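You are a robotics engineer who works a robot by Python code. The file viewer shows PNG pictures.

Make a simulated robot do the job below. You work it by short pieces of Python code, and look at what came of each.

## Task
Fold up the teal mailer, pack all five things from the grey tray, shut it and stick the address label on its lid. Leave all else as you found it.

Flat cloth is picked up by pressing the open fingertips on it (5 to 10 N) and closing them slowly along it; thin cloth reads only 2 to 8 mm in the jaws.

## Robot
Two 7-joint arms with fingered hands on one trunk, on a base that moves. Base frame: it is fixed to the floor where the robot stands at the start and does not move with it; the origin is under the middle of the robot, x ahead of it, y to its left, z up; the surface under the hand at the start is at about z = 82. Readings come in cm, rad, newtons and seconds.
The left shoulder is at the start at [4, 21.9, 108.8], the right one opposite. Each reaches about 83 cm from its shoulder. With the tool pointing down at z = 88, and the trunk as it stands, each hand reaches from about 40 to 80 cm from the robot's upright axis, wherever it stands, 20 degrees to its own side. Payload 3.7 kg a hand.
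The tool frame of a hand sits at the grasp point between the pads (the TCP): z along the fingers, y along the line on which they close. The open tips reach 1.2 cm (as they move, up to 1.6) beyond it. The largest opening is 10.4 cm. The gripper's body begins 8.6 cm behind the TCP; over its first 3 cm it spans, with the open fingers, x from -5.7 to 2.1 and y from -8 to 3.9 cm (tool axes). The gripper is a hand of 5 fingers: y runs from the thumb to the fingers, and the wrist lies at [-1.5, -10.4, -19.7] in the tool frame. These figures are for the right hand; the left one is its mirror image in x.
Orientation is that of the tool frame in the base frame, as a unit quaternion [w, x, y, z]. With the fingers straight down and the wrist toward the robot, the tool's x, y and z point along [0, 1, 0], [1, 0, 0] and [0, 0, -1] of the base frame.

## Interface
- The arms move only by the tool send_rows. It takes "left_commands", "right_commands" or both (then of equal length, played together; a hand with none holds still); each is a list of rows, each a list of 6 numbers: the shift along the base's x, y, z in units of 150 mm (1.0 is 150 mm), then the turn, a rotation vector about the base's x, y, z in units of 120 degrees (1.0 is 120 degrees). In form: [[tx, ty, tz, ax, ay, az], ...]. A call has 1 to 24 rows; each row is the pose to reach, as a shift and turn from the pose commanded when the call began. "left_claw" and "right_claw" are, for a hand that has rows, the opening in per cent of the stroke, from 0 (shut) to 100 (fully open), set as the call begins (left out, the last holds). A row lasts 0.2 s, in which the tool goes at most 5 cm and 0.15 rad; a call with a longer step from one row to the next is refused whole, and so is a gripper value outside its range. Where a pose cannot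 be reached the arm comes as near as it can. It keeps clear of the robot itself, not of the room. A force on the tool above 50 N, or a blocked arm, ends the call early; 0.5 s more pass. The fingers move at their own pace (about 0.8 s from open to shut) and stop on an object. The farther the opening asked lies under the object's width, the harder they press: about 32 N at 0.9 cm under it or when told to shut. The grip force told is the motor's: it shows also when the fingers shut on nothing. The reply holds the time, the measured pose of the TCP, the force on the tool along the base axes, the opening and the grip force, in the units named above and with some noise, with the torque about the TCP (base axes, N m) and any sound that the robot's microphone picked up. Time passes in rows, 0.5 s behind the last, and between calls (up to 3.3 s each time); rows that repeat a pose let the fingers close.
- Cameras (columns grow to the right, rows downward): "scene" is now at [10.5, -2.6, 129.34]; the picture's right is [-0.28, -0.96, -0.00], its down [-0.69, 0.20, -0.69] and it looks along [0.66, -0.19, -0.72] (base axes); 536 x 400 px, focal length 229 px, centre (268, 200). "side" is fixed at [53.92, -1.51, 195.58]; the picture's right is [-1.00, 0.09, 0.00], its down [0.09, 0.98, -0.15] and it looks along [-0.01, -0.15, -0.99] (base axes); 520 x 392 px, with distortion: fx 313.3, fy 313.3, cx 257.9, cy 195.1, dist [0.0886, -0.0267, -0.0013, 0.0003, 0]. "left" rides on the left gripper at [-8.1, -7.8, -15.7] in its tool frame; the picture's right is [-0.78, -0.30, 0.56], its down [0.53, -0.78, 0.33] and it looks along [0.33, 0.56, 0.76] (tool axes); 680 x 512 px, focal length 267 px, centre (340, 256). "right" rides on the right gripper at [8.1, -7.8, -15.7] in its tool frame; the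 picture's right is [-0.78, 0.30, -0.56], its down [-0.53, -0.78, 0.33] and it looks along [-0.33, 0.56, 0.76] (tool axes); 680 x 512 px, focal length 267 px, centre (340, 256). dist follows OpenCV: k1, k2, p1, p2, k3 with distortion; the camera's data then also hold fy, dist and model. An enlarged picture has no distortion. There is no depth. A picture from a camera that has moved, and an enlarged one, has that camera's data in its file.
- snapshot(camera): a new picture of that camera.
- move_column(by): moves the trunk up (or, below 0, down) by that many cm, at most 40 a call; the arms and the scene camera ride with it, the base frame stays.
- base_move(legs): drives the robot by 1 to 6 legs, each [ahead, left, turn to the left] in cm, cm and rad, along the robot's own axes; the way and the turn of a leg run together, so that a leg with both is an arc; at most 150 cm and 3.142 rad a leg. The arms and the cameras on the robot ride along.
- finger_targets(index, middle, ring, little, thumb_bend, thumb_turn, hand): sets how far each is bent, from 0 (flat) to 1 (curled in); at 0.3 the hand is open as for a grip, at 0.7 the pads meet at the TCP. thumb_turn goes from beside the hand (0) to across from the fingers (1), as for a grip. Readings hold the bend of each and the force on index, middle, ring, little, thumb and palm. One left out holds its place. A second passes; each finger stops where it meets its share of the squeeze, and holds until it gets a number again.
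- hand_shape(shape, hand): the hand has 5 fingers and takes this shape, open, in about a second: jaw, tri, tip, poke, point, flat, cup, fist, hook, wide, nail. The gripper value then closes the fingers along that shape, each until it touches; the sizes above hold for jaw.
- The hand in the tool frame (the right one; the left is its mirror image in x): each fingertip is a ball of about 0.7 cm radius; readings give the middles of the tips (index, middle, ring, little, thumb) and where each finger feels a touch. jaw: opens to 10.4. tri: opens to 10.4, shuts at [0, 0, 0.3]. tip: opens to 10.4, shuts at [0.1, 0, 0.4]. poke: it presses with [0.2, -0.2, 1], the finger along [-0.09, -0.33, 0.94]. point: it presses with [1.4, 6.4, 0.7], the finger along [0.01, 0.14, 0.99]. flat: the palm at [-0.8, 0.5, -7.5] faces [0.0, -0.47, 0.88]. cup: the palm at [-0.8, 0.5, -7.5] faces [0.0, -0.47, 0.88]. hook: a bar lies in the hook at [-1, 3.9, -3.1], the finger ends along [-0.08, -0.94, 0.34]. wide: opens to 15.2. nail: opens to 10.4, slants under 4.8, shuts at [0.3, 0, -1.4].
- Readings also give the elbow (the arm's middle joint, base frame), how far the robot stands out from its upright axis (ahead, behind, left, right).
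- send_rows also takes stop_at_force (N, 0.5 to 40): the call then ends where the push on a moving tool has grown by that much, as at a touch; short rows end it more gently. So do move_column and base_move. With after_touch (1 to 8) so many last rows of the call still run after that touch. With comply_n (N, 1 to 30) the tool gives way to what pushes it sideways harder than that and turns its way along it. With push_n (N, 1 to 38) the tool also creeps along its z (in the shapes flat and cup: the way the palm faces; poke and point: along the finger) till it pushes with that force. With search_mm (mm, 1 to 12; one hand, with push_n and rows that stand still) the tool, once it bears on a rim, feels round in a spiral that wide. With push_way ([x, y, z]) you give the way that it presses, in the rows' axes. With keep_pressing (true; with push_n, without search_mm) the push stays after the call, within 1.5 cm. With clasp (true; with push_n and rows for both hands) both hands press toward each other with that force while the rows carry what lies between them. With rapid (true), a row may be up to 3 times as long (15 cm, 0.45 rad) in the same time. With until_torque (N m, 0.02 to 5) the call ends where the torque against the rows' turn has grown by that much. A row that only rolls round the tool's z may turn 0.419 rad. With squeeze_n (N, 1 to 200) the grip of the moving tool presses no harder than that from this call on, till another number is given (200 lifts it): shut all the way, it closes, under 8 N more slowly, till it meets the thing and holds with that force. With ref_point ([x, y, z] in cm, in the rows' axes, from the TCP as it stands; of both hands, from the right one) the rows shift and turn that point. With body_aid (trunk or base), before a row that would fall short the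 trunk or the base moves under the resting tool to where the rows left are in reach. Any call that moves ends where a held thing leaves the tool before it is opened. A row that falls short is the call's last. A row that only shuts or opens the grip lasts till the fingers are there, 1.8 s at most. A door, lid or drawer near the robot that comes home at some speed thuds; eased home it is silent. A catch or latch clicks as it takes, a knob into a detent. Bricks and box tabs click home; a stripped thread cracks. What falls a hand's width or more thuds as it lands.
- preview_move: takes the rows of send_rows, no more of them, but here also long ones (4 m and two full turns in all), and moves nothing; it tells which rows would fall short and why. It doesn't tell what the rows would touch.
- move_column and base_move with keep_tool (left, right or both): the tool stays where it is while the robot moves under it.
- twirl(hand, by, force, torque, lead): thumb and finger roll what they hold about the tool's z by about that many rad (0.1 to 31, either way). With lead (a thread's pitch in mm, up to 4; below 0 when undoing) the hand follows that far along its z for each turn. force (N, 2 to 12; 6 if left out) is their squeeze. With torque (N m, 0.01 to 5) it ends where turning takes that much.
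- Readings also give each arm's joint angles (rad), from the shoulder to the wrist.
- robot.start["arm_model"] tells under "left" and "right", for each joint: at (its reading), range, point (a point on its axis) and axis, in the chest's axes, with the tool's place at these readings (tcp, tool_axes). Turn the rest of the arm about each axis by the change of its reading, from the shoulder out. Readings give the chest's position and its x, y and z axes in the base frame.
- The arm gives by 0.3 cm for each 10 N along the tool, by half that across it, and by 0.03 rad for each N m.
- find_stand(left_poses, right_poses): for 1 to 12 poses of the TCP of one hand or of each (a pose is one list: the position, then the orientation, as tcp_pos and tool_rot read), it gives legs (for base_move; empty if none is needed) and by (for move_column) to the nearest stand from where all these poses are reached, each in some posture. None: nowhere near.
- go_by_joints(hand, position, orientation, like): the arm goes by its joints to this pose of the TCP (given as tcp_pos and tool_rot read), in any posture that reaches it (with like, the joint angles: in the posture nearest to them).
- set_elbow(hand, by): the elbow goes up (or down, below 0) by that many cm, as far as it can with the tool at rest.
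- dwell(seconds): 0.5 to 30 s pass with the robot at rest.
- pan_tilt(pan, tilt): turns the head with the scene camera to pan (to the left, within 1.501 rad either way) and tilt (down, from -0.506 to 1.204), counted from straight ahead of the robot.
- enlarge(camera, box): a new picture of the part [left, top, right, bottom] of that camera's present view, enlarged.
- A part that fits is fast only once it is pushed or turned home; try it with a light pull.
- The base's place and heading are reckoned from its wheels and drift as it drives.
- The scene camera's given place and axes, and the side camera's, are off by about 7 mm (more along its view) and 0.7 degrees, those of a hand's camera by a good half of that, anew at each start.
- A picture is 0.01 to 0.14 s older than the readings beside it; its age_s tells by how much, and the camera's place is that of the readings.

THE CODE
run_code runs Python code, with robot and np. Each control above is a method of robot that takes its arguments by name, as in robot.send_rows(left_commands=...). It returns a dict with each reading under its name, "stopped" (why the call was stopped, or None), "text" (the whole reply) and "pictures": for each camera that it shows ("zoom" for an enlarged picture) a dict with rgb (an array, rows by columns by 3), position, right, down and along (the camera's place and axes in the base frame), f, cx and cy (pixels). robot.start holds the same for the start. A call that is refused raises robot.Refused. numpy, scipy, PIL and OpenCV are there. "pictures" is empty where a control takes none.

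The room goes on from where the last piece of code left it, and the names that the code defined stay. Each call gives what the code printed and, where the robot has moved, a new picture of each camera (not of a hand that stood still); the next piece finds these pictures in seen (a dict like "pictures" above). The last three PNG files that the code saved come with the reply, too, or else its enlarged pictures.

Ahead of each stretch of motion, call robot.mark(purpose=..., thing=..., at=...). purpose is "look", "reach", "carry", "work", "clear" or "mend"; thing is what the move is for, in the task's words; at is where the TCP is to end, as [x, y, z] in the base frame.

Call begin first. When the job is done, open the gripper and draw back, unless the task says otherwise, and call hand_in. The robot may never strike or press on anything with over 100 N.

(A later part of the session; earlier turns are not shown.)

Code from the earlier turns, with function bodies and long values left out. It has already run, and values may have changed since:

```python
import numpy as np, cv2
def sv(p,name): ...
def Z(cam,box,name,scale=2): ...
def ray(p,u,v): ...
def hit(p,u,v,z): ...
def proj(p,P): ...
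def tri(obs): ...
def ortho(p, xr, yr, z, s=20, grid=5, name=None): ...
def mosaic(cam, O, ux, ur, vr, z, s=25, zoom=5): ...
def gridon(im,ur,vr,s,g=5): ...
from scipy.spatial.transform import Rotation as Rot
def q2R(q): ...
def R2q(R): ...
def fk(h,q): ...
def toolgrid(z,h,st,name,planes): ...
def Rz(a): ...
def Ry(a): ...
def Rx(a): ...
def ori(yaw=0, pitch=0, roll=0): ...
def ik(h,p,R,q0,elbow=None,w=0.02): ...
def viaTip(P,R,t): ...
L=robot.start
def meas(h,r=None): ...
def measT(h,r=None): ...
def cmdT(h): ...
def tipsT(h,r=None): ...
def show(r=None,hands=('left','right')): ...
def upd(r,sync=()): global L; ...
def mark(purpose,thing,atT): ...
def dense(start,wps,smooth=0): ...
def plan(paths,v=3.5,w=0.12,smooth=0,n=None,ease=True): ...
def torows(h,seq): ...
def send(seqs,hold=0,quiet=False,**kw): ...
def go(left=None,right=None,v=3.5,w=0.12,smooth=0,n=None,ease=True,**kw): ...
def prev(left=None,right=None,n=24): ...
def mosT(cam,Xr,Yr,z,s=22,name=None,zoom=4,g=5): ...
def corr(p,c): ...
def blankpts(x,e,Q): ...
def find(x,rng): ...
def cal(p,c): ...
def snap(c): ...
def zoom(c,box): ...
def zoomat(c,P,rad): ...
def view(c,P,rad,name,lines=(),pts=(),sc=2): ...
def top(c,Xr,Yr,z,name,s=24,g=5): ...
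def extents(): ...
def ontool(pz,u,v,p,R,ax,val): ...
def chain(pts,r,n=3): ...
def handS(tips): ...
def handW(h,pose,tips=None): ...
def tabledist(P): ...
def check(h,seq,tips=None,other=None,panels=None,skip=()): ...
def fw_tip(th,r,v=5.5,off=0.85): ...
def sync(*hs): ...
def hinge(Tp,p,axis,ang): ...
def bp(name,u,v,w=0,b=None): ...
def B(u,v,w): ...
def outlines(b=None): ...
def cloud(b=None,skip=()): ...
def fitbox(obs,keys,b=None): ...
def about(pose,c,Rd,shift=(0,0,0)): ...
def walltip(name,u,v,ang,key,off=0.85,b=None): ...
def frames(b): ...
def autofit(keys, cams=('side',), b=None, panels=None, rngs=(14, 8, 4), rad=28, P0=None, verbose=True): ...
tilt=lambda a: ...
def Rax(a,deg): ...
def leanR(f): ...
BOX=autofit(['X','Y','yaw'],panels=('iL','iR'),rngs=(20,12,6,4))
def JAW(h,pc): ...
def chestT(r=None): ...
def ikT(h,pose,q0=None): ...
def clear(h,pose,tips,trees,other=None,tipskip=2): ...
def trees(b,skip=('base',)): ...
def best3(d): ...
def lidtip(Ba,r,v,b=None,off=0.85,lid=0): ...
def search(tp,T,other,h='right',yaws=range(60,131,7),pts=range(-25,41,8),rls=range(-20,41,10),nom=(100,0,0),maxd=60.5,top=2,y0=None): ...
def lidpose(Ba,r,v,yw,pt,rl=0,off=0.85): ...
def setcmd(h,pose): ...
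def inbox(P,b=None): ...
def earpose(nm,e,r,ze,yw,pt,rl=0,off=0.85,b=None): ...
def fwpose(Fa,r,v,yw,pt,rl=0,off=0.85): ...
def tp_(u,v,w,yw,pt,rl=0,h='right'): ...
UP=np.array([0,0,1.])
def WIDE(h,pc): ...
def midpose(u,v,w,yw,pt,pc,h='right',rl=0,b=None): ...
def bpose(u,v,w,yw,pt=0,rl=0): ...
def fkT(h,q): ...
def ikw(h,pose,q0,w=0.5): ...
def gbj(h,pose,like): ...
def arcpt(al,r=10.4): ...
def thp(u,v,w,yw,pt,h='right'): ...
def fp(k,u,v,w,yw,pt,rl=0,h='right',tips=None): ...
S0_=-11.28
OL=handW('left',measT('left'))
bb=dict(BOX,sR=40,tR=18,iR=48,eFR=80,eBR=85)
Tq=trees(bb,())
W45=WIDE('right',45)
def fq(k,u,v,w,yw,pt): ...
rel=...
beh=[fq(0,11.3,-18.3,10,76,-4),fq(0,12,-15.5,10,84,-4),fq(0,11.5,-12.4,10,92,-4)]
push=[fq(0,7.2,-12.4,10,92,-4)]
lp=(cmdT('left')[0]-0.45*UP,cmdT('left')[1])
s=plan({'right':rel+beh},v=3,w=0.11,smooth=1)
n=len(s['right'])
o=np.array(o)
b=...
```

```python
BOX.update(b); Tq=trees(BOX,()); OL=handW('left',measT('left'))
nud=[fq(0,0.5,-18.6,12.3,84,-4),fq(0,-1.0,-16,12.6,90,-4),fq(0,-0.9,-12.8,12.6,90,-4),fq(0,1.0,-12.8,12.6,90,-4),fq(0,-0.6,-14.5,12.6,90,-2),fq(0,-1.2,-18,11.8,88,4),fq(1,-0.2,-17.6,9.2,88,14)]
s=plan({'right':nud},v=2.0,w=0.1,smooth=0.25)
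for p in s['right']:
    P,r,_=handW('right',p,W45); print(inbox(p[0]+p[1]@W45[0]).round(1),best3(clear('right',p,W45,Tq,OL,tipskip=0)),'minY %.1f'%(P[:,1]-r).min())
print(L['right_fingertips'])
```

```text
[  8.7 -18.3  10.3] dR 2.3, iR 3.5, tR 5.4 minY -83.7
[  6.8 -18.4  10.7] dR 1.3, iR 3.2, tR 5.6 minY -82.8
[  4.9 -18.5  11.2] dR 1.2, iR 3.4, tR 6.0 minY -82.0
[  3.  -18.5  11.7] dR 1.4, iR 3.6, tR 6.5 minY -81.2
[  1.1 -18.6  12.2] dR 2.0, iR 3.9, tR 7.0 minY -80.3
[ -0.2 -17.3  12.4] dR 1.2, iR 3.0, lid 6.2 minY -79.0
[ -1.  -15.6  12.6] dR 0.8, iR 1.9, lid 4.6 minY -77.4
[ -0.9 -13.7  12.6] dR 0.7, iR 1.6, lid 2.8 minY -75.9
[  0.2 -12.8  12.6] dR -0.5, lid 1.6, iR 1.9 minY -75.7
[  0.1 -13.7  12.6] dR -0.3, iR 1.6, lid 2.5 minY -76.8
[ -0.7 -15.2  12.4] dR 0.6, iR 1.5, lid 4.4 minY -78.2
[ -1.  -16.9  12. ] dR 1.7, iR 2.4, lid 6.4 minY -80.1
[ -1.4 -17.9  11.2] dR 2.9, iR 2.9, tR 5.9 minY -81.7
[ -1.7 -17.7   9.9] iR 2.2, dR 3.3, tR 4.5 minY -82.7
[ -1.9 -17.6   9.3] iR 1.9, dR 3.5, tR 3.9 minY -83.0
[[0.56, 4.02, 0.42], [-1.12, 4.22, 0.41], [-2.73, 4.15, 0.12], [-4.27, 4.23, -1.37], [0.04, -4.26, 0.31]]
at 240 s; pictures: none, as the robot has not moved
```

```python
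nud[3]=fq(0,0.85,-12.8,12.6,90,-4)
mark('work','teal mailer: ease the dust flap out of the side wall\'s way',nud[3][0])
go(right=nud[:4],v=2.2,w=0.1,smooth=0.25,quiet=True); print(L['stopped'],L['right_finger forces'],inbox(tipsT('right')[0]))
b=autofit(['B','lid'],cams=('side','scene'),b=dict(BOX,B=89,lid=3),rngs=(12,8,4),panels=('dL','tuck','eBL'),rad=28,P0=B(3,0,6))
z=view('side',bp('base',3,-4,3),20,'a.png',lines=outlines(b))
z2=view('left',bp('base',6,-11,10),12,'b.png',lines=outlines(b))
```

```text
None [0.0, 0.0, 0.1, 0.1, 0.0, 0.1] [  0.79256344 -12.99845763  12.61136782]
{'B': 87.45, 'lid': 6.09} [51, 43] med res 0.24
at 242 s; pictures: scene, right, side, a.png, b.png
```

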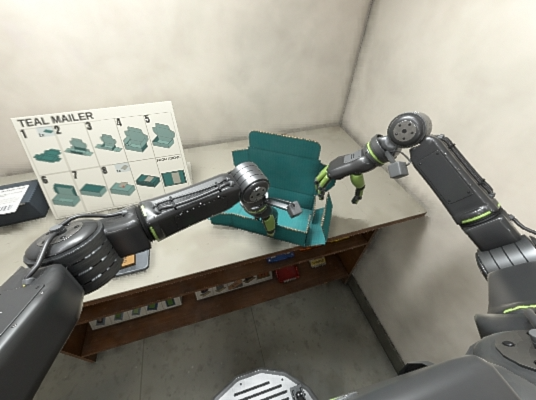

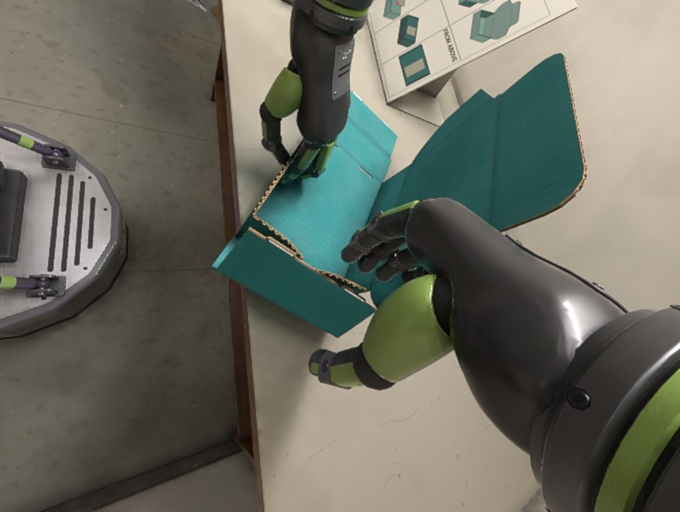

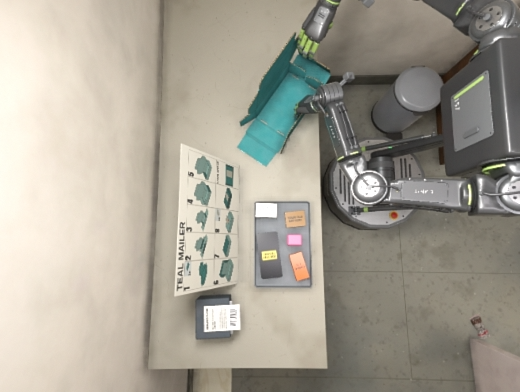

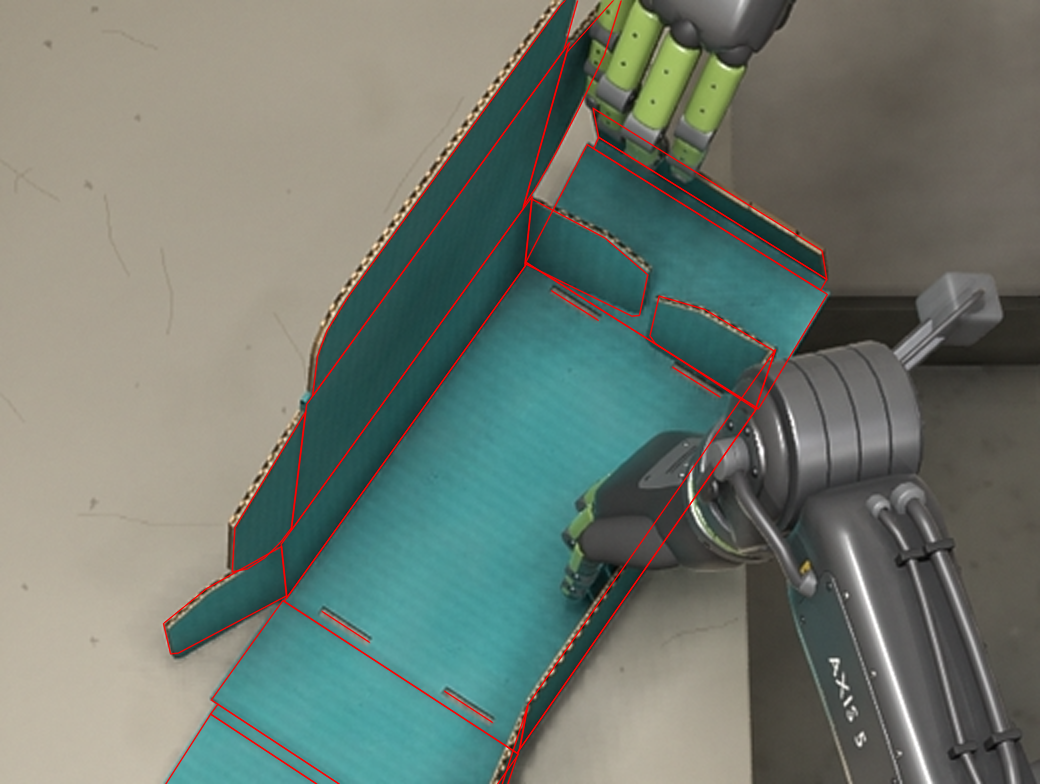

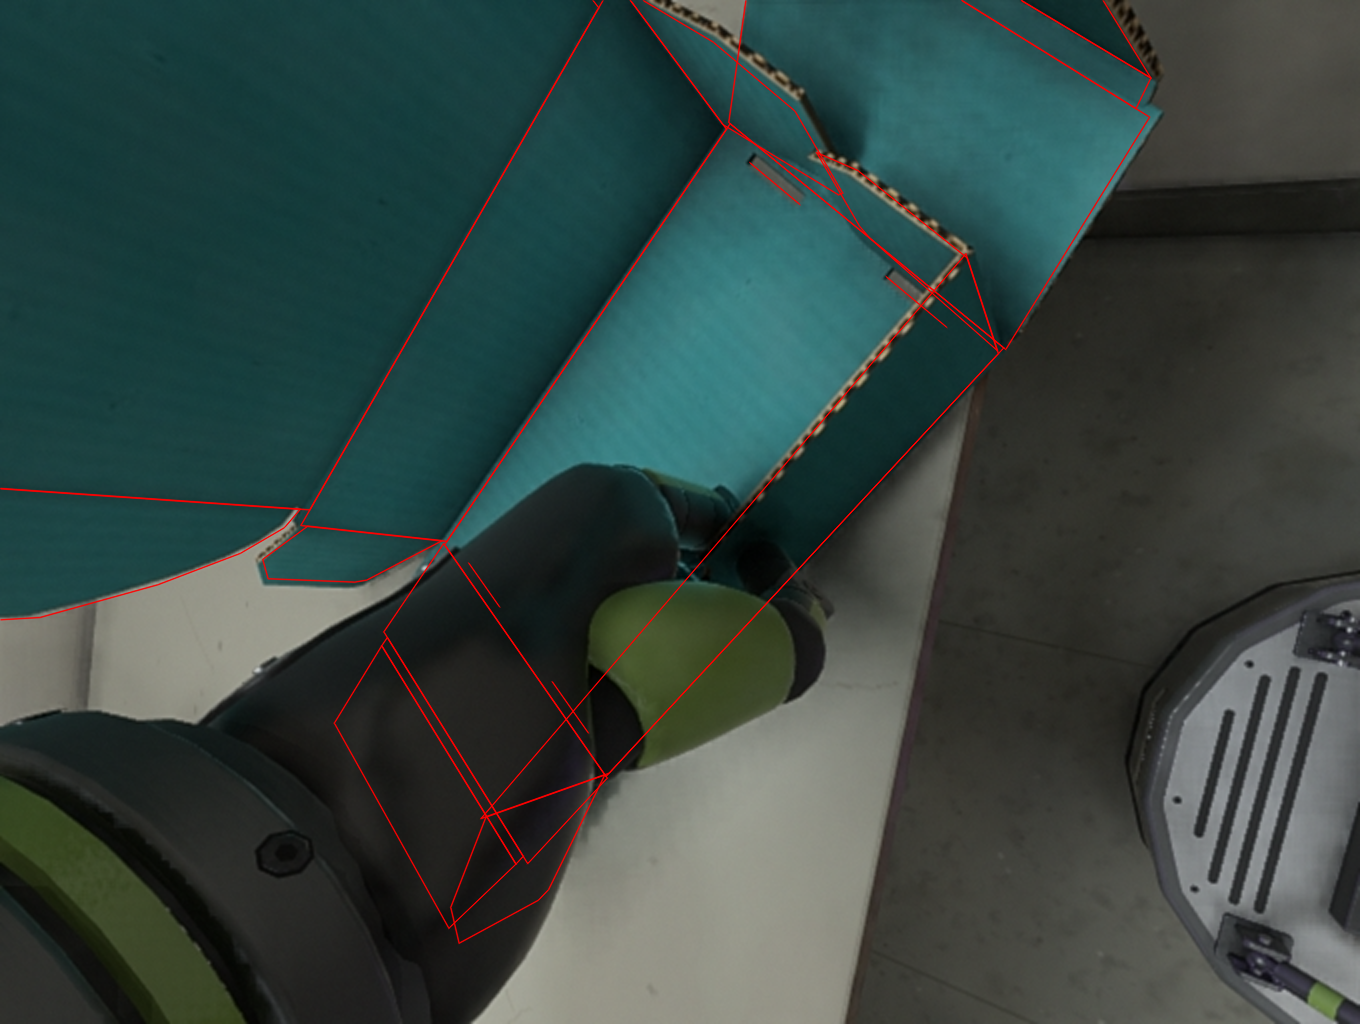

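```python
BOX.update(b)
up=[fq(0,-0.8,-14.8,12.6,90,-2),fq(0,-1.4,-17.8,11.6,88,4),fq(1,0,-17.0,9.0,88,14),fq(1,0,S0_-2.5,9.7,90,20),fq(1,0,S0_+0.6,10.1,90,25),fq(1,0,S0_+3.2,9.0,90,29)]
mark('work','teal mailer: raise the right side wall',up[-1][0])
go(right=up,v=2.0,w=0.1,smooth=0.5,quiet=True); print(L['stopped'],L['right_finger forces'])
assert not L['stopped']
upd(robot.finger_targets(thumb_bend=0.7,hand='right')); show()
print([inbox(t).round(1) for t in tipsT('right')],L['right_fingertips'])
b=autofit(['X','Y','yaw','B'],cams=('side',),b=BOX,rngs=(12,8,4),panels=('iL','dL','tuck','eBL'),rad=28,P0=B(3,0,6))
b=dict(b,sR=90,tR=25,iR=56,eFR=92,eBR=92)
z=view('side',bp('base',3,-4,3),20,'a.png',lines=outlines(b))
z2=view('left',bp('base',0,-10,5),11,'b.png',lines=outlines(b))
```

```text
None [0.0, 0.0, 0.0, 0.1, 0.7, 0.1]
t 245.5 stopped: None | chest [-11.  -29.6 118.1]
  left T [ 33.45 -40.79  85.67] dcmd [-0.    0.12  0.37] drot 0.010 F [-1.3 -0.2  7.2] w 2.45 ff [2.9, 5.8, 0.0, 0.0, 3.7, 0.1] elb [ 23. -11. 109.] q [ 1.27 -0.04 -1.49  1.26  1.13 -1.36  0.5 ]
  right T [ 35.07 -56.84  89.72] dcmd [-0.16 -0.08  0.16] drot 0.006 F [-0.1 -0.9  1.3] w 5.96 ff [2.2, 0.0, 1.3, 0.6, 4.4, 0.0] elb [ -3. -73.  95.] q [ 0.11  0.76  0.06  1.73  1.7  -1.13 -1.  ]
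  > left_touch: [[-0.73, 5.43, 0.42], [0.71, 5.86, 1.03], -, -, [-1.25, 3.79, -2.89]]
  > right_touch: [[0.77, 3.84, -0.38], -, [-2.81, 3.85, -0.36], [-4.23, 4.17, -0.77], [0.11, -2.61, 0.51]]
[array([-1.8, -8.2,  9.1]), array([-0. , -8.2,  9.2]), array([ 1.6, -8.3,  9.7]), array([ 3. , -9.1, 10.6]), array([ -1.3, -14.7,   5.6])] [[0.63, 4.13, 0.45], [-1.12, 4.22, 0.41], [-2.72, 4.38, -0.05], [-4.22, 4.11, -1.26], [0.11, -3.23, 0.39]]
{'X': 42.8, 'Y': -47.51, 'yaw': -34.13, 'B': 85.1} [80] med res 0.20
at 246 s; pictures: scene, right, side, a.png, b.png
```

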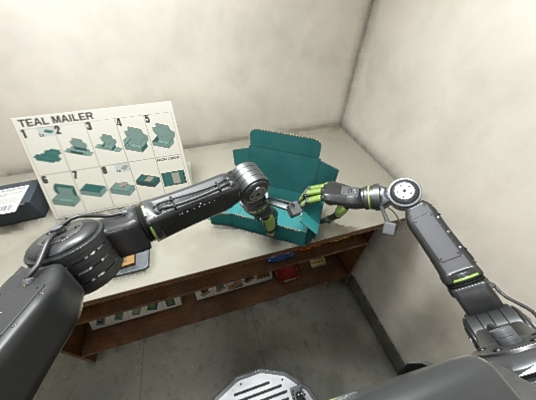

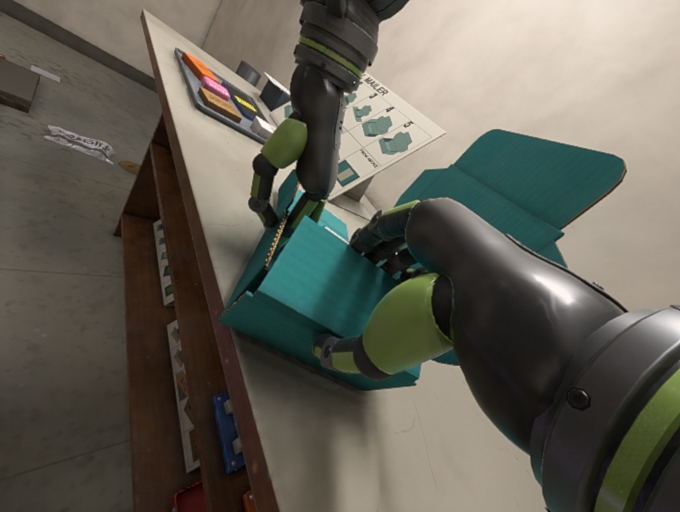

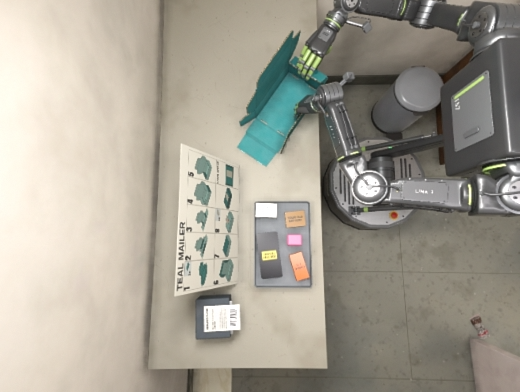

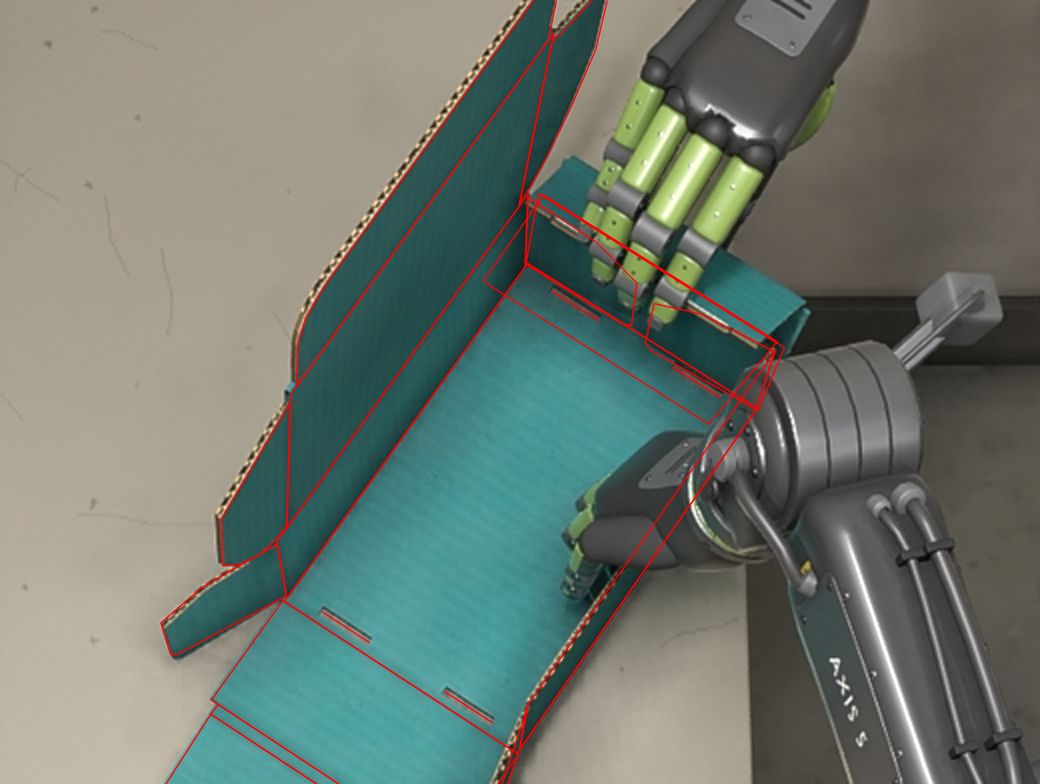

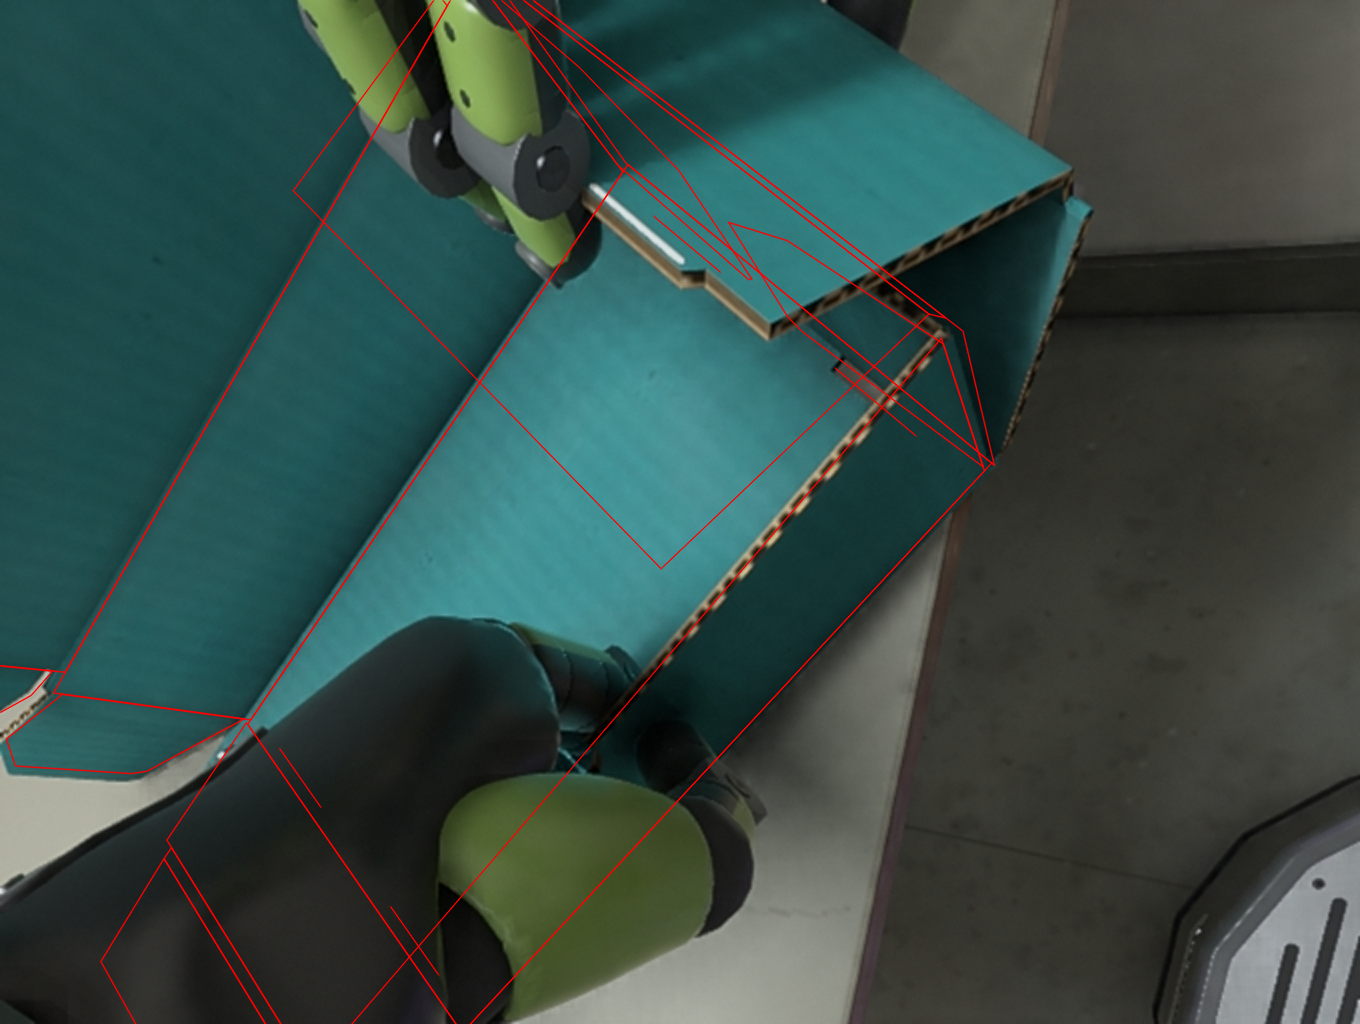

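```python
BOX.update(B=85.1)
mark('mend','teal mailer: raise the right side wall with the thumb',thp(-1.0,S0_-1.5,4.6,90,42)[0])
upd(robot.finger_targets(index=0.1,middle=0.1,ring=0.1,little=0.1,hand='right')); print(L['stopped'],L['right_fingertips'])
p=thp(-1.0,S0_-1.5,4.6,90,42); tips=np.array(L['right_fingertips']); P,r,_=handW('right',p,tips)
print(best3(clear('right',p,tips,{k:v for k,v in trees(BOX).items() if k in('dR','lid','F')},handW('left',measT('left')),tipskip=0)),(P[:,1]-r).min()); assert (P[:,1]-r).min()>-87.5
go(right=[p],v=1.2,w=0.08,quiet=True); print(L['stopped'],[inbox(t).round(1) for t in tipsT('right')])
upd(robot.finger_targets(thumb_bend=0.7,hand='right')); show(hands=('right',))
print([inbox(t).round(1) for t in tipsT('right')],L['right_fingertips'])
b=dict(BOX,sR=82,tR=20,iR=58,eFR=90,eBR=88)
z2=view('left',bp('base',0,-10,6),11,'b.png',lines=outlines(b))
z3=view('right',bp('base',-1,-10,6),11,'c.png',lines=outlines(b))
```

```text
None [[0.98, 7.96, -0.92], [-1.1, 8.21, -0.43], [-3.11, 7.95, -0.87], [-4.59, 6.03, -2.11], [0.06, -3.24, 0.41]]
table 2.3, dR 2.4, lid 2.5 -81.19581666295042
None [array([-1.4, -7.2, 12.2]), array([ 0.6, -6.3, 12.4]), array([ 2.6, -7.2, 12.2]), array([ 4.4, -9.5, 12.4]), array([ -0.6, -14.8,   3.2])]
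t 249.2 stopped: None | chest [-11.  -29.6 118.1]
  right T [ 35.28 -57.68  87.84] dcmd [-0.26 -0.14  0.21] drot 0.003 F [-0.6 -1.5 -0.5] w 8.76 ff [0.0, 0.0, 0.0, 0.0, 1.3, 0.1] elb [ -4. -70.  93.] q [ 0.06  0.62  0.18  1.57  1.89 -1.17 -1.31]
  > left_touch: [[-0.73, 5.51, 0.41], [0.73, 5.8, 1.05], -, -, [-1.23, 3.73, -2.89]]
  > right_touch: [-, -, -, -, [0.98, -1.21, 0.94]]
[array([-1.5, -7.2, 12.1]), array([ 0.6, -6.3, 12.4]), array([ 2.6, -7.1, 12.3]), array([ 4.4, -9.4, 12.4]), array([ -1.5, -13.6,   4. ])] [[0.99, 8.39, -1.19], [-1.12, 9.2, -0.81], [-3.1, 8.53, -1.3], [-4.92, 6.92, -2.93], [1.0, -1.76, 0.58]]
at 249 s; pictures: scene, right, side, b.png, c.png
```

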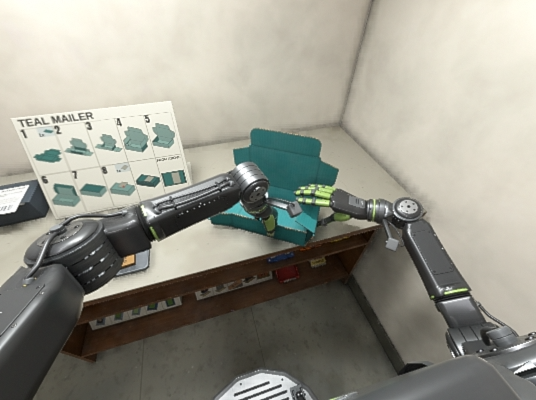

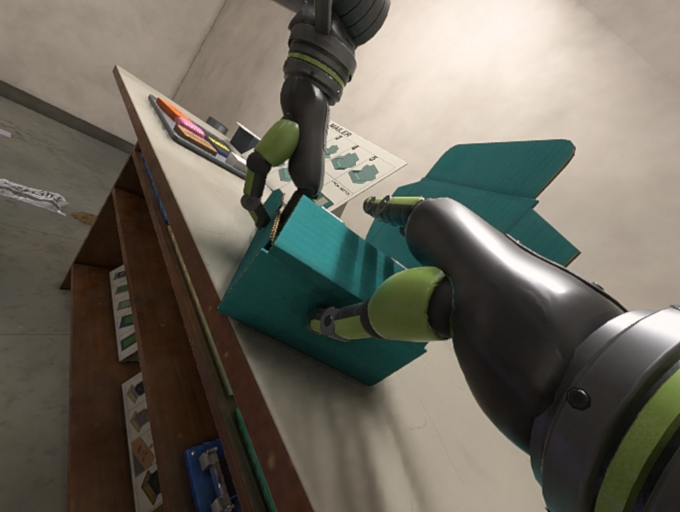

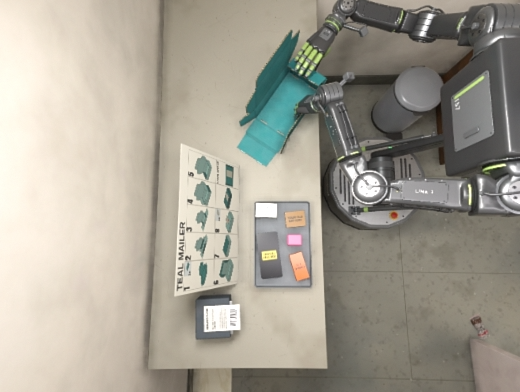

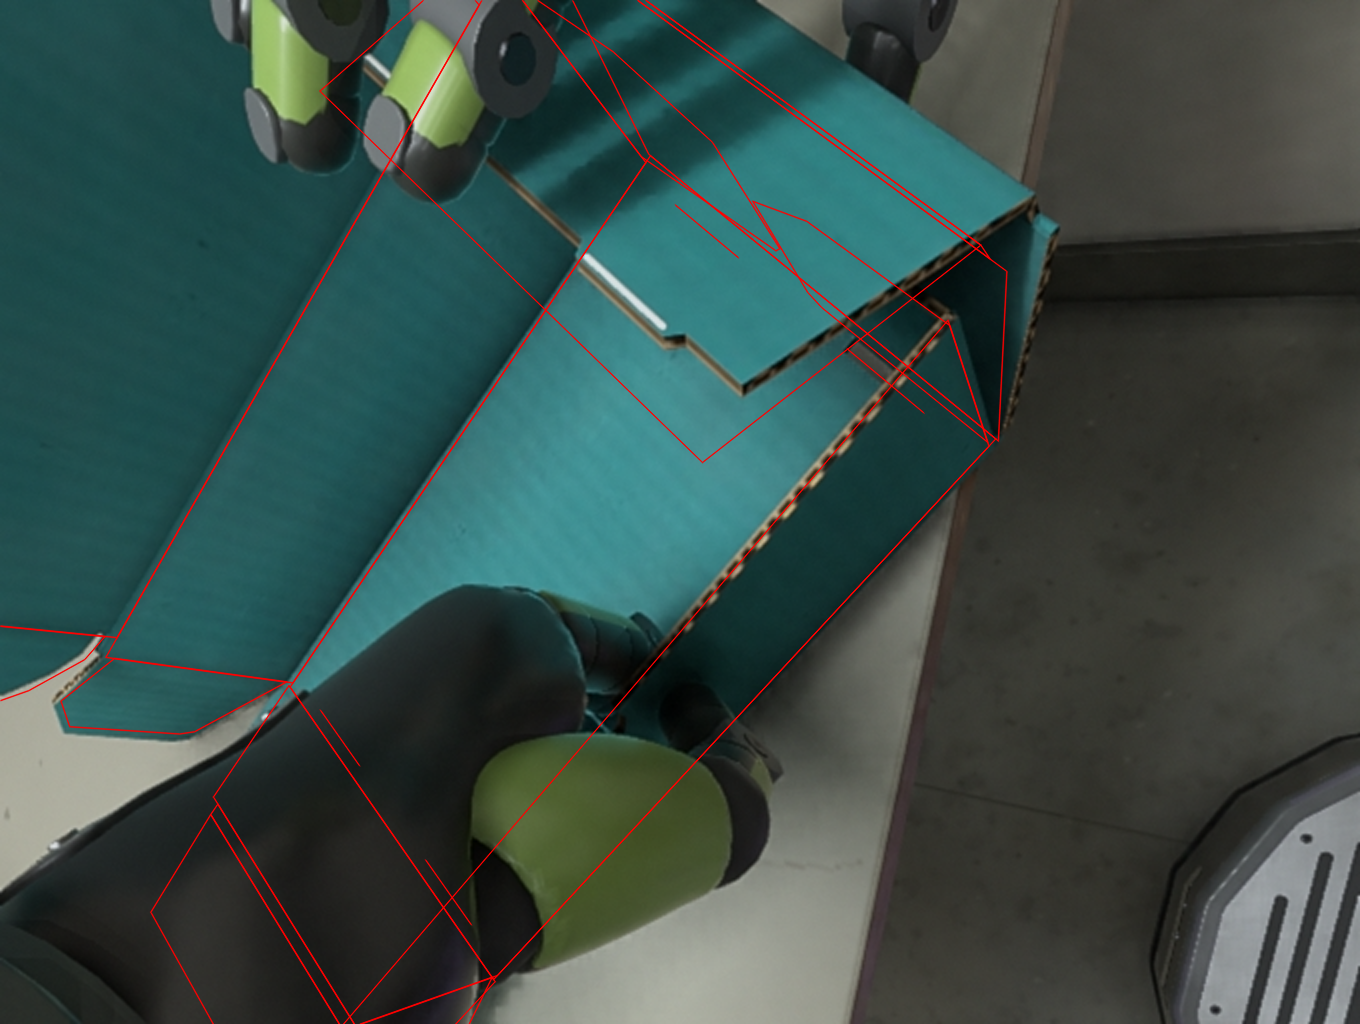

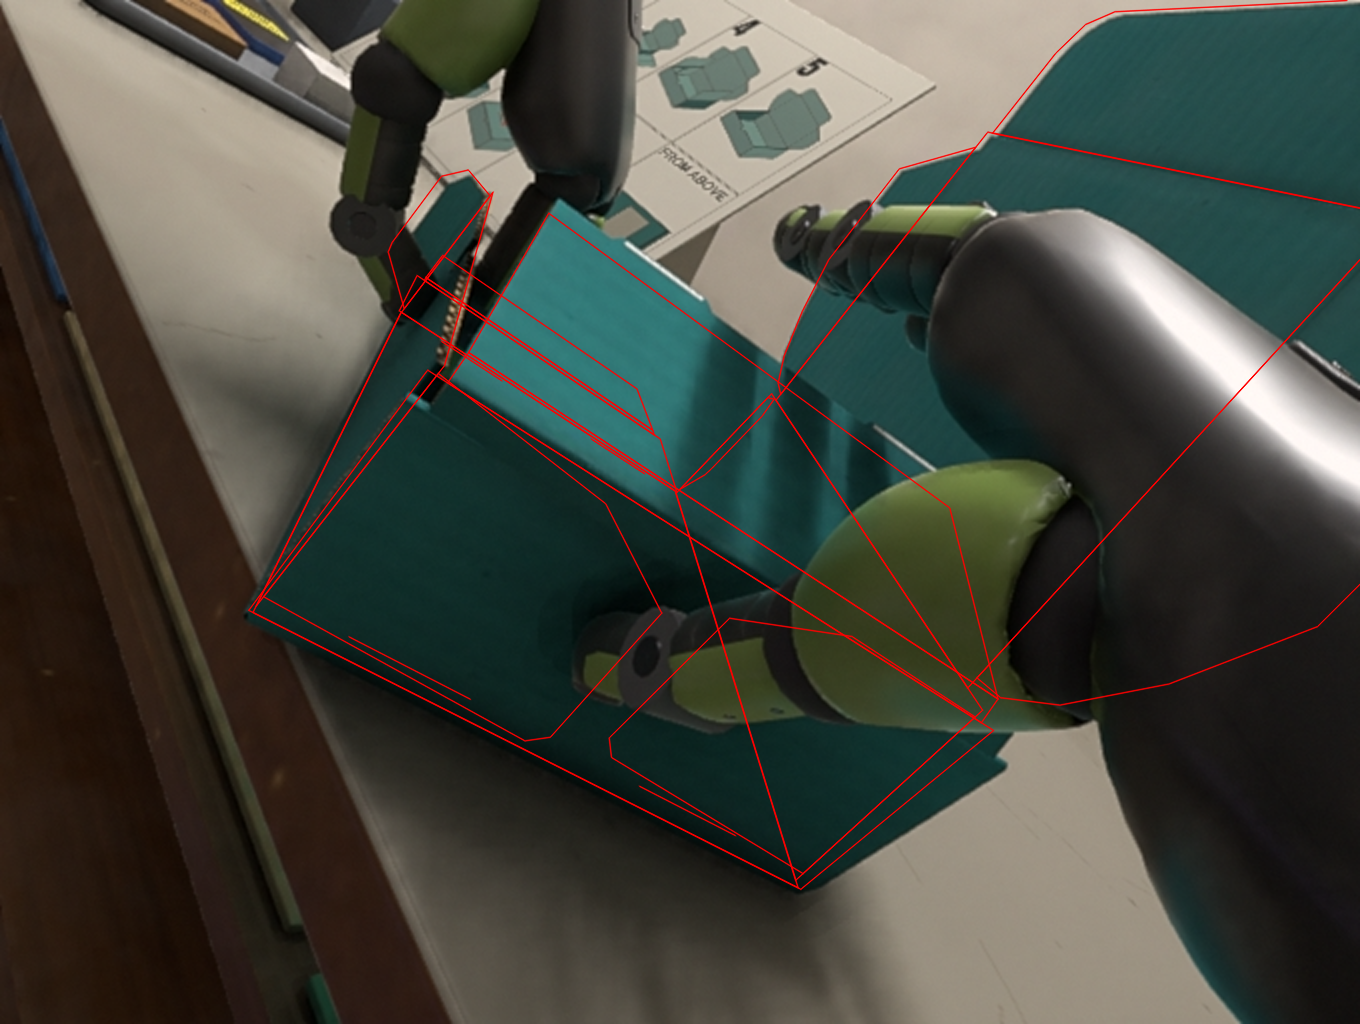

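```python
go(right=[thp(-0.9,S0_-0.9,4.3,90,36)],v=0.8,w=0.06,quiet=True); print(L['stopped'],[inbox(t).round(1) for t in tipsT('right')],L['right_fingertips'][4],L['right_finger forces'])
upd(robot.finger_targets(index=0.37,middle=0.37,ring=0.37,little=0.35,hand='right')); show(hands=('right',))
print([inbox(t).round(1) for t in tipsT('right')],L['right_fingertips'])
b=autofit(['X','Y','yaw','B'],cams=('side',),b=BOX,rngs=(12,8,4),panels=('iL','dL','tuck','eBL'),rad=28,P0=B(3,0,6))
b=dict(b,sR=86,tR=22,iR=62,eFR=90,eBR=88)
z2=view('left',bp('base',0,-10,6),11,'b.png',lines=outlines(b))
z3=view('right',bp('base',-1,-10,6),11,'c.png',lines=outlines(b))
```

```text
None [array([-1.5, -5.7, 11.1]), array([ 0.5, -4.9, 11.3]), array([ 2.5, -5.7, 11.3]), array([ 4.3, -8. , 11.7]), array([ -1.5, -12.8,   3.7])] [0.97, -1.7, 0.63] [0.0, 0.0, 0.0, 0.0, 1.6, 0.0]
t 251.2 stopped: None | chest [-11.  -29.6 118.1]
  right T [ 35.67 -56.99  87.49] dcmd [-0.33  0.04  0.2 ] drot 0.005 F [-1.1 -2.1  0.5] w 4.97 ff [0.7, 0.1, 0.0, 0.1, 1.4, 0.0] elb [ -3. -71.  93.] q [ 0.09  0.66  0.11  1.61  1.8  -1.14 -1.22]
  > left_touch: [[-0.84, 5.48, 0.36], [0.7, 5.81, 0.96], -, -, [-1.28, 3.8, -2.95]]
  > right_touch: [[0.56, 4.39, 0.99], -, -, -, [0.89, -1.13, 0.9]]
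[array([-1.2, -7.8,  7.7]), array([ 0.5, -6.7,  8.3]), array([ 2.2, -7.2,  8.6]), array([ 3.8, -8.5, 10.1]), array([ -1.6, -12.8,   3.8])] [[0.64, 4.68, 0.46], [-1.11, 5.95, 0.65], [-2.8, 5.67, 0.09], [-4.38, 5.55, -1.88], [0.97, -1.7, 0.63]]
{'X': 42.79, 'Y': -47.53, 'yaw': -34.08, 'B': 84.15} [83] med res 0.22
at 251 s; pictures: scene, right, side, b.png, c.png
```

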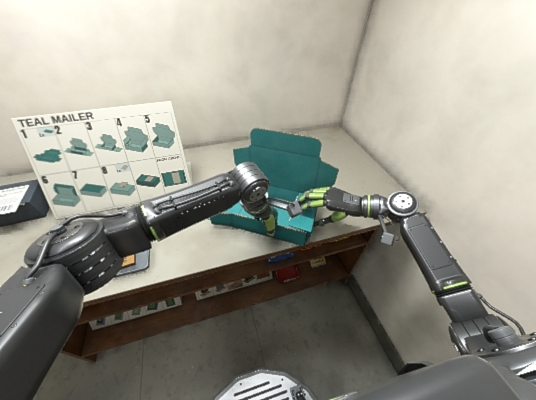

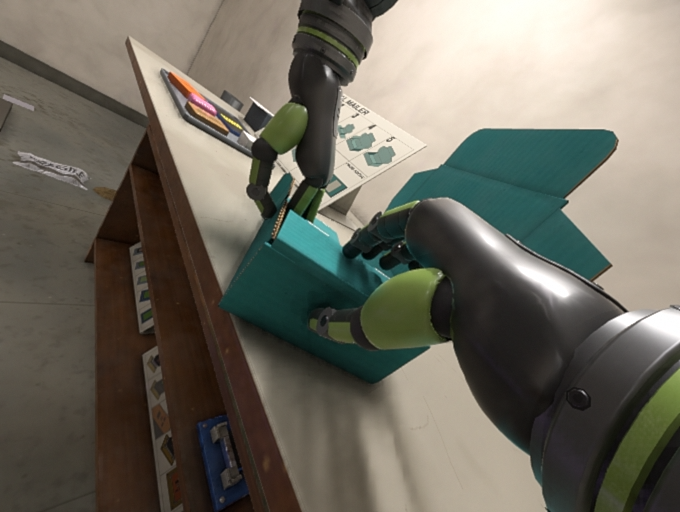

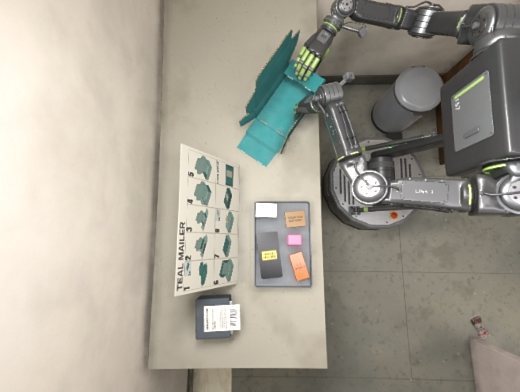

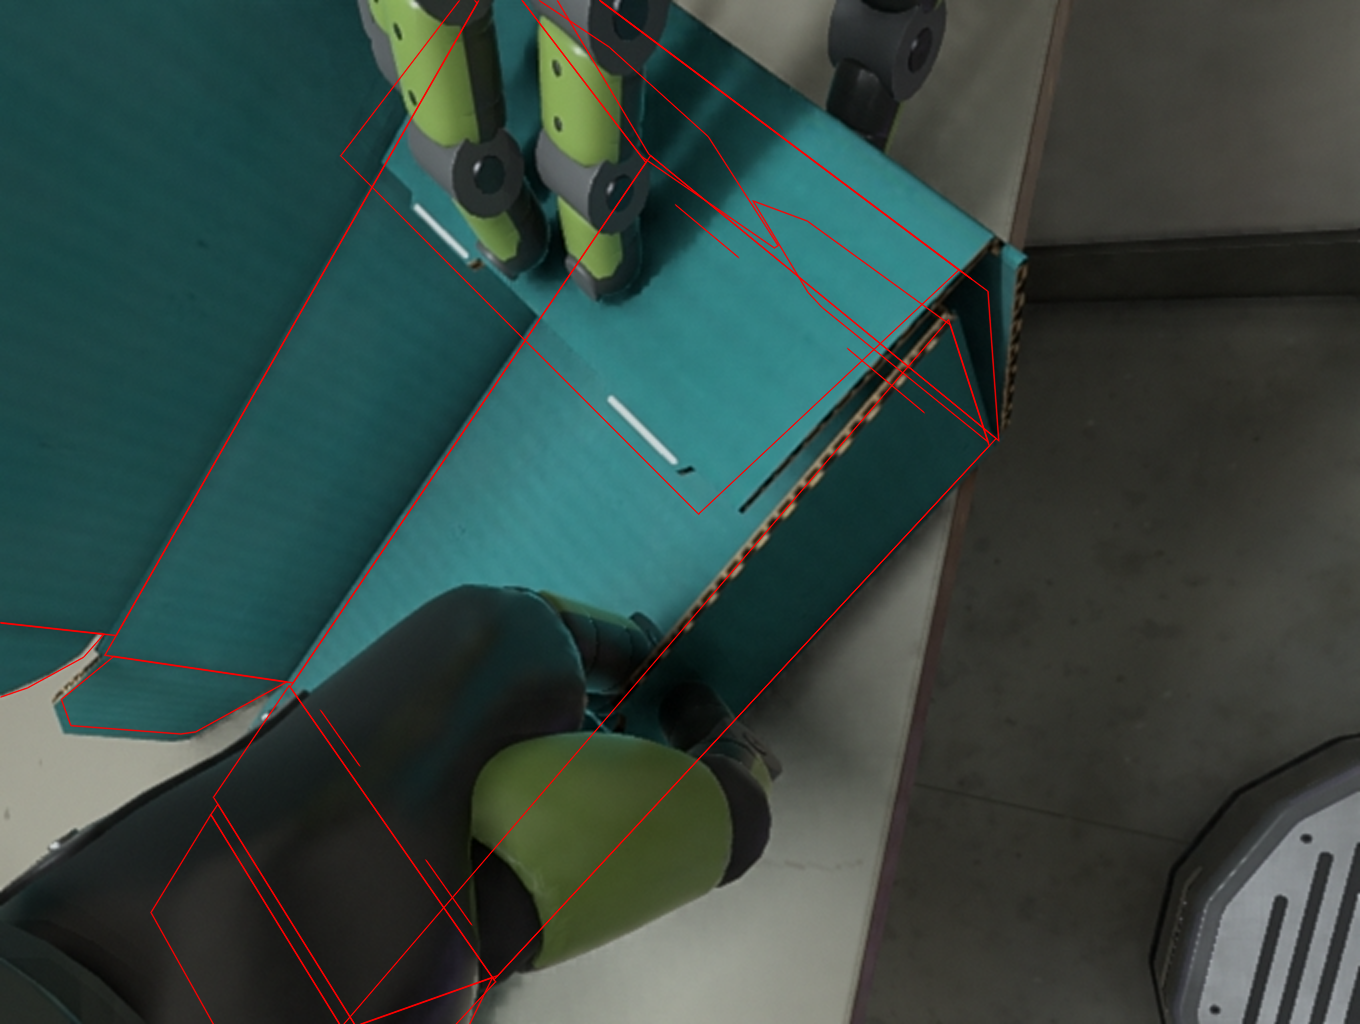

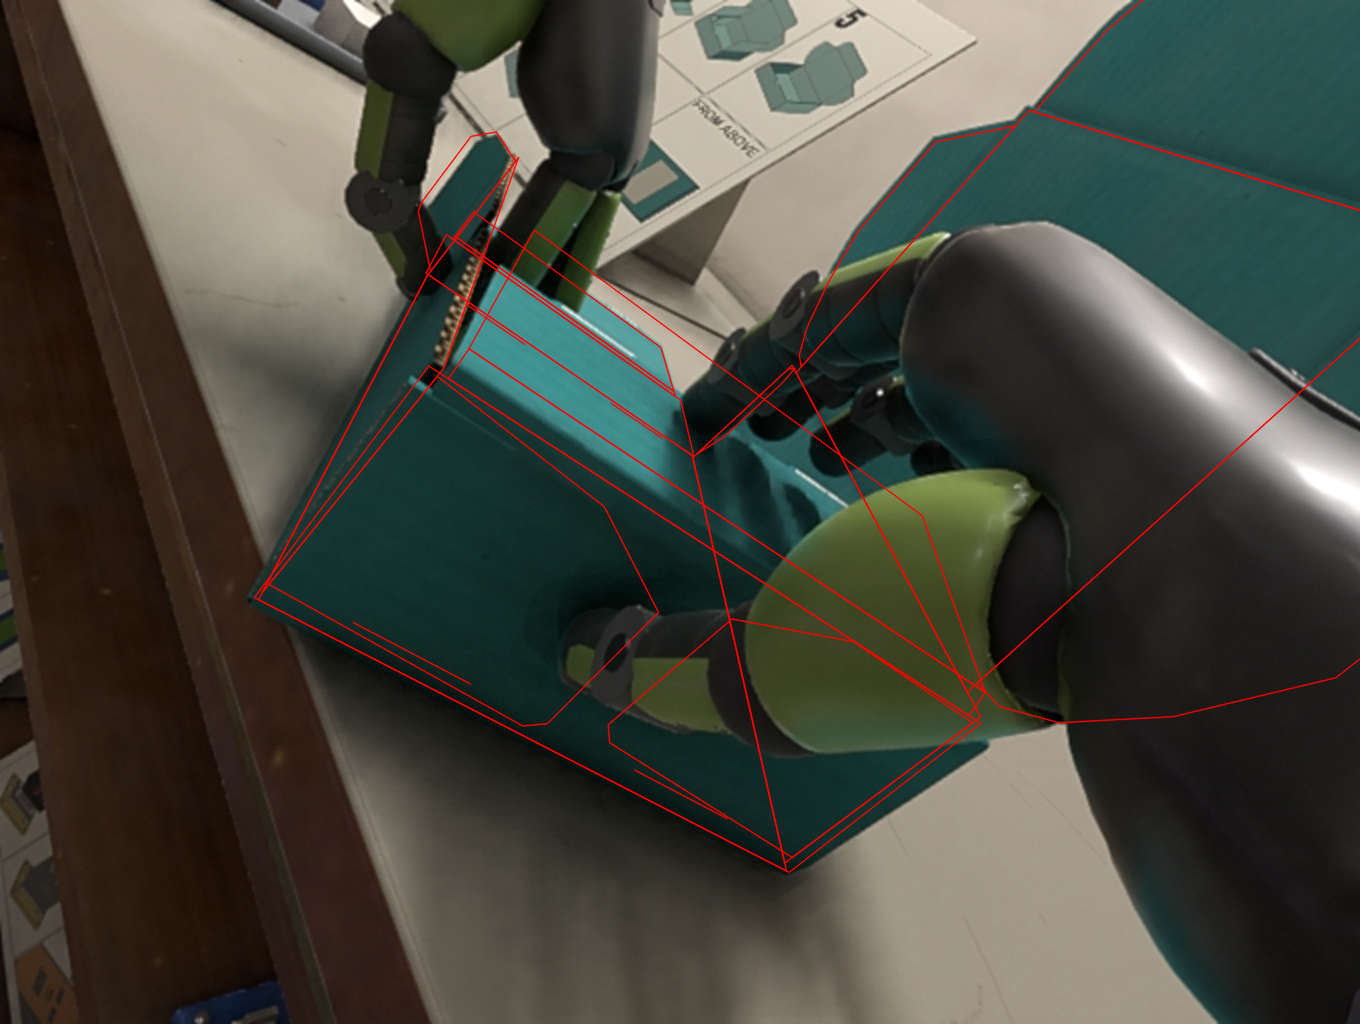

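```python
BOX.update(B=84.1); TH_=np.array([0.97,-1.7,0.6])
mark('work','teal mailer: roll the right inner wall over',thp(-1.3,-12.2,3.5,90,24)[0])
go(right=[thp(-1.4,-12.2,3.8,90,31),thp(-1.3,-12.2,3.5,90,24)],v=0.8,w=0.06)
print([inbox(t).round(1) for t in tipsT('right')],L['right_fingertips'])
b=autofit(['X','Y','yaw','B'],cams=('side',),b=BOX,rngs=(12,8,4),panels=('iL','dL','tuck','eBL'),rad=28,P0=B(3,0,6))
BOX.update(b); BOX.update(sR=89,tR=30,iR=75,eFR=91,eBR=91)
z2=view('left',bp('base',0,-10,6),11,'b.png',lines=outlines())
JL=JAW('left',88)
def lq(u,v,w,yw,pt): return viaTip(bp('base',u,v,w),ori(BOX['yaw']+yw,pt),JL[1])
print(inbox(tipsT('left')[1]),np.degrees(Rot.from_matrix(ori(BOX['yaw']).T@measT('left')[1]).as_rotvec()).round(0))
hook=[lq(-5.6,0.5,7.5,-11,-24),lq(-0.5,2.5,20,-6,-10),lq(3.5,3.5,28.2,-2,3),lq(10.2,3.5,28.2,0,8),lq(10.2,3.5,23.6,0,8)]
Tq=trees(BOX,()); OR=handW('right',measT('right')); q=None
for p in plan({'left':hook},v=3.5,w=0.11,smooth=1.5)['left']:
    q,e,pts,mg=ikT('left',p,q); print(inbox(p[0]+p[1]@JL[1]).round(1),best3(clear('left',p,JL,Tq,OR,tipskip=0)),'%.2f %.2f'%(e,mg))
prev(left=hook)
```

```text
t 252.2 stopped: stopped in row 2 (right hand): the held thing left the tool; the commanded pose is now the measured one | chest [-10.9 -29.6 118.1]
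  left T [ 33.62 -40.79  85.61] dcmd [0.16 0.11 0.31] drot 0.017 F [0.3 1.  1.4] w 2.45 ff [2.8, 3.0, 0.1, 0.0, 2.9, 0.0] elb [ 23. -11. 109.] q [ 1.27 -0.03 -1.49  1.27  1.13 -1.35  0.5 ]
  right T [ 35.69 -56.96  87.43] dcmd [0. 0. 0.] drot 0.000 F [-0.6 -0.7 -0.7] w 5.26 ff [0.1, 0.2, 0.1, 0.0, 0.7, 0.0] elb [ -3. -71.  94.] q [ 0.09  0.67  0.11  1.62  1.79 -1.14 -1.21]
  > left_touch: [[-0.85, 5.46, 0.36], [0.7, 5.84, 1.07], -, -, [-1.16, 3.97, -2.8]]
  > right_touch: [-, -, -, -, [1.01, -1.06, 0.89]]
  > right joints allow a turn about the tool's z of: [2.443, -2.269]
  > stopped in row 2 (right hand): the held thing left the tool; the commanded pose is now the measured one
[array([-1.2, -7.4,  7.9]), array([ 0.4, -7.5,  7.8]), array([ 2.2, -7.7,  8.2]), array([ 3.7, -8.5,  9.6]), array([ -1.6, -12.8,   3.7])] [[0.58, 5.11, 0.38], [-1.07, 5.02, 0.38], [-2.79, 5.11, -0.01], [-4.3, 5.26, -1.62], [0.97, -1.7, 0.63]]
{'X': 42.93, 'Y': -47.46, 'yaw': -34.07, 'B': 84.0} [83] med res 0.21
[-6.27052317  0.3714104   0.89822953] [23.  3. 12.]
[-6.4  0.3  2.4] F -0.4, base 1.7, table 1.8 0.00 0.35
[-5.9  0.4  5.8] F 0.1, iR 3.1, base 5.1 0.00 0.35
[-4.8  0.8  9.3] F 2.9, iR 5.0, other 6.2 0.00 0.36
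[-3.4  1.3 12.8] F 6.7, other 7.6, iR 8.1 0.00 0.38
[-2.   1.9 16.3] tuck 7.3, lid 7.4, dL 9.5 0.00 0.39
[-0.5  2.5 19.8] tuck 6.3, lid 6.7, dL 8.6 0.00 0.40
[ 1.2  2.9 23.3] tuck 5.0, lid 6.5, dL 8.7 0.00 0.41
[ 2.9  3.3 26.8] tuck 4.2, lid 7.5, dL 9.7 0.00 0.42
[ 5.8  3.5 28.2] tuck 2.3, lid 7.4, dL 9.8 0.00 0.36
[ 9.3  3.5 28.1] tuck 2.0, lid 7.3, dL 9.7 0.00 0.28
[10.2  3.5 25.2] tuck 1.2, lid 4.7, dL 7.5 0.00 0.26
[10.2  3.5 23.6] tuck 0.7, lid 3.4, dL 6.4 0.00 0.26
every row is in reach
left fingertips at the last pose, as now bent (base frame): [[47.9, -56.6, 106.5], [48.9, -55.1, 106.3], [49.6, -53.6, 106.6], [50.4, -52.2, 108.3], [45.1, -55.3, 108.9]]
at 252 s; pictures: scene, right, side, b.png
```

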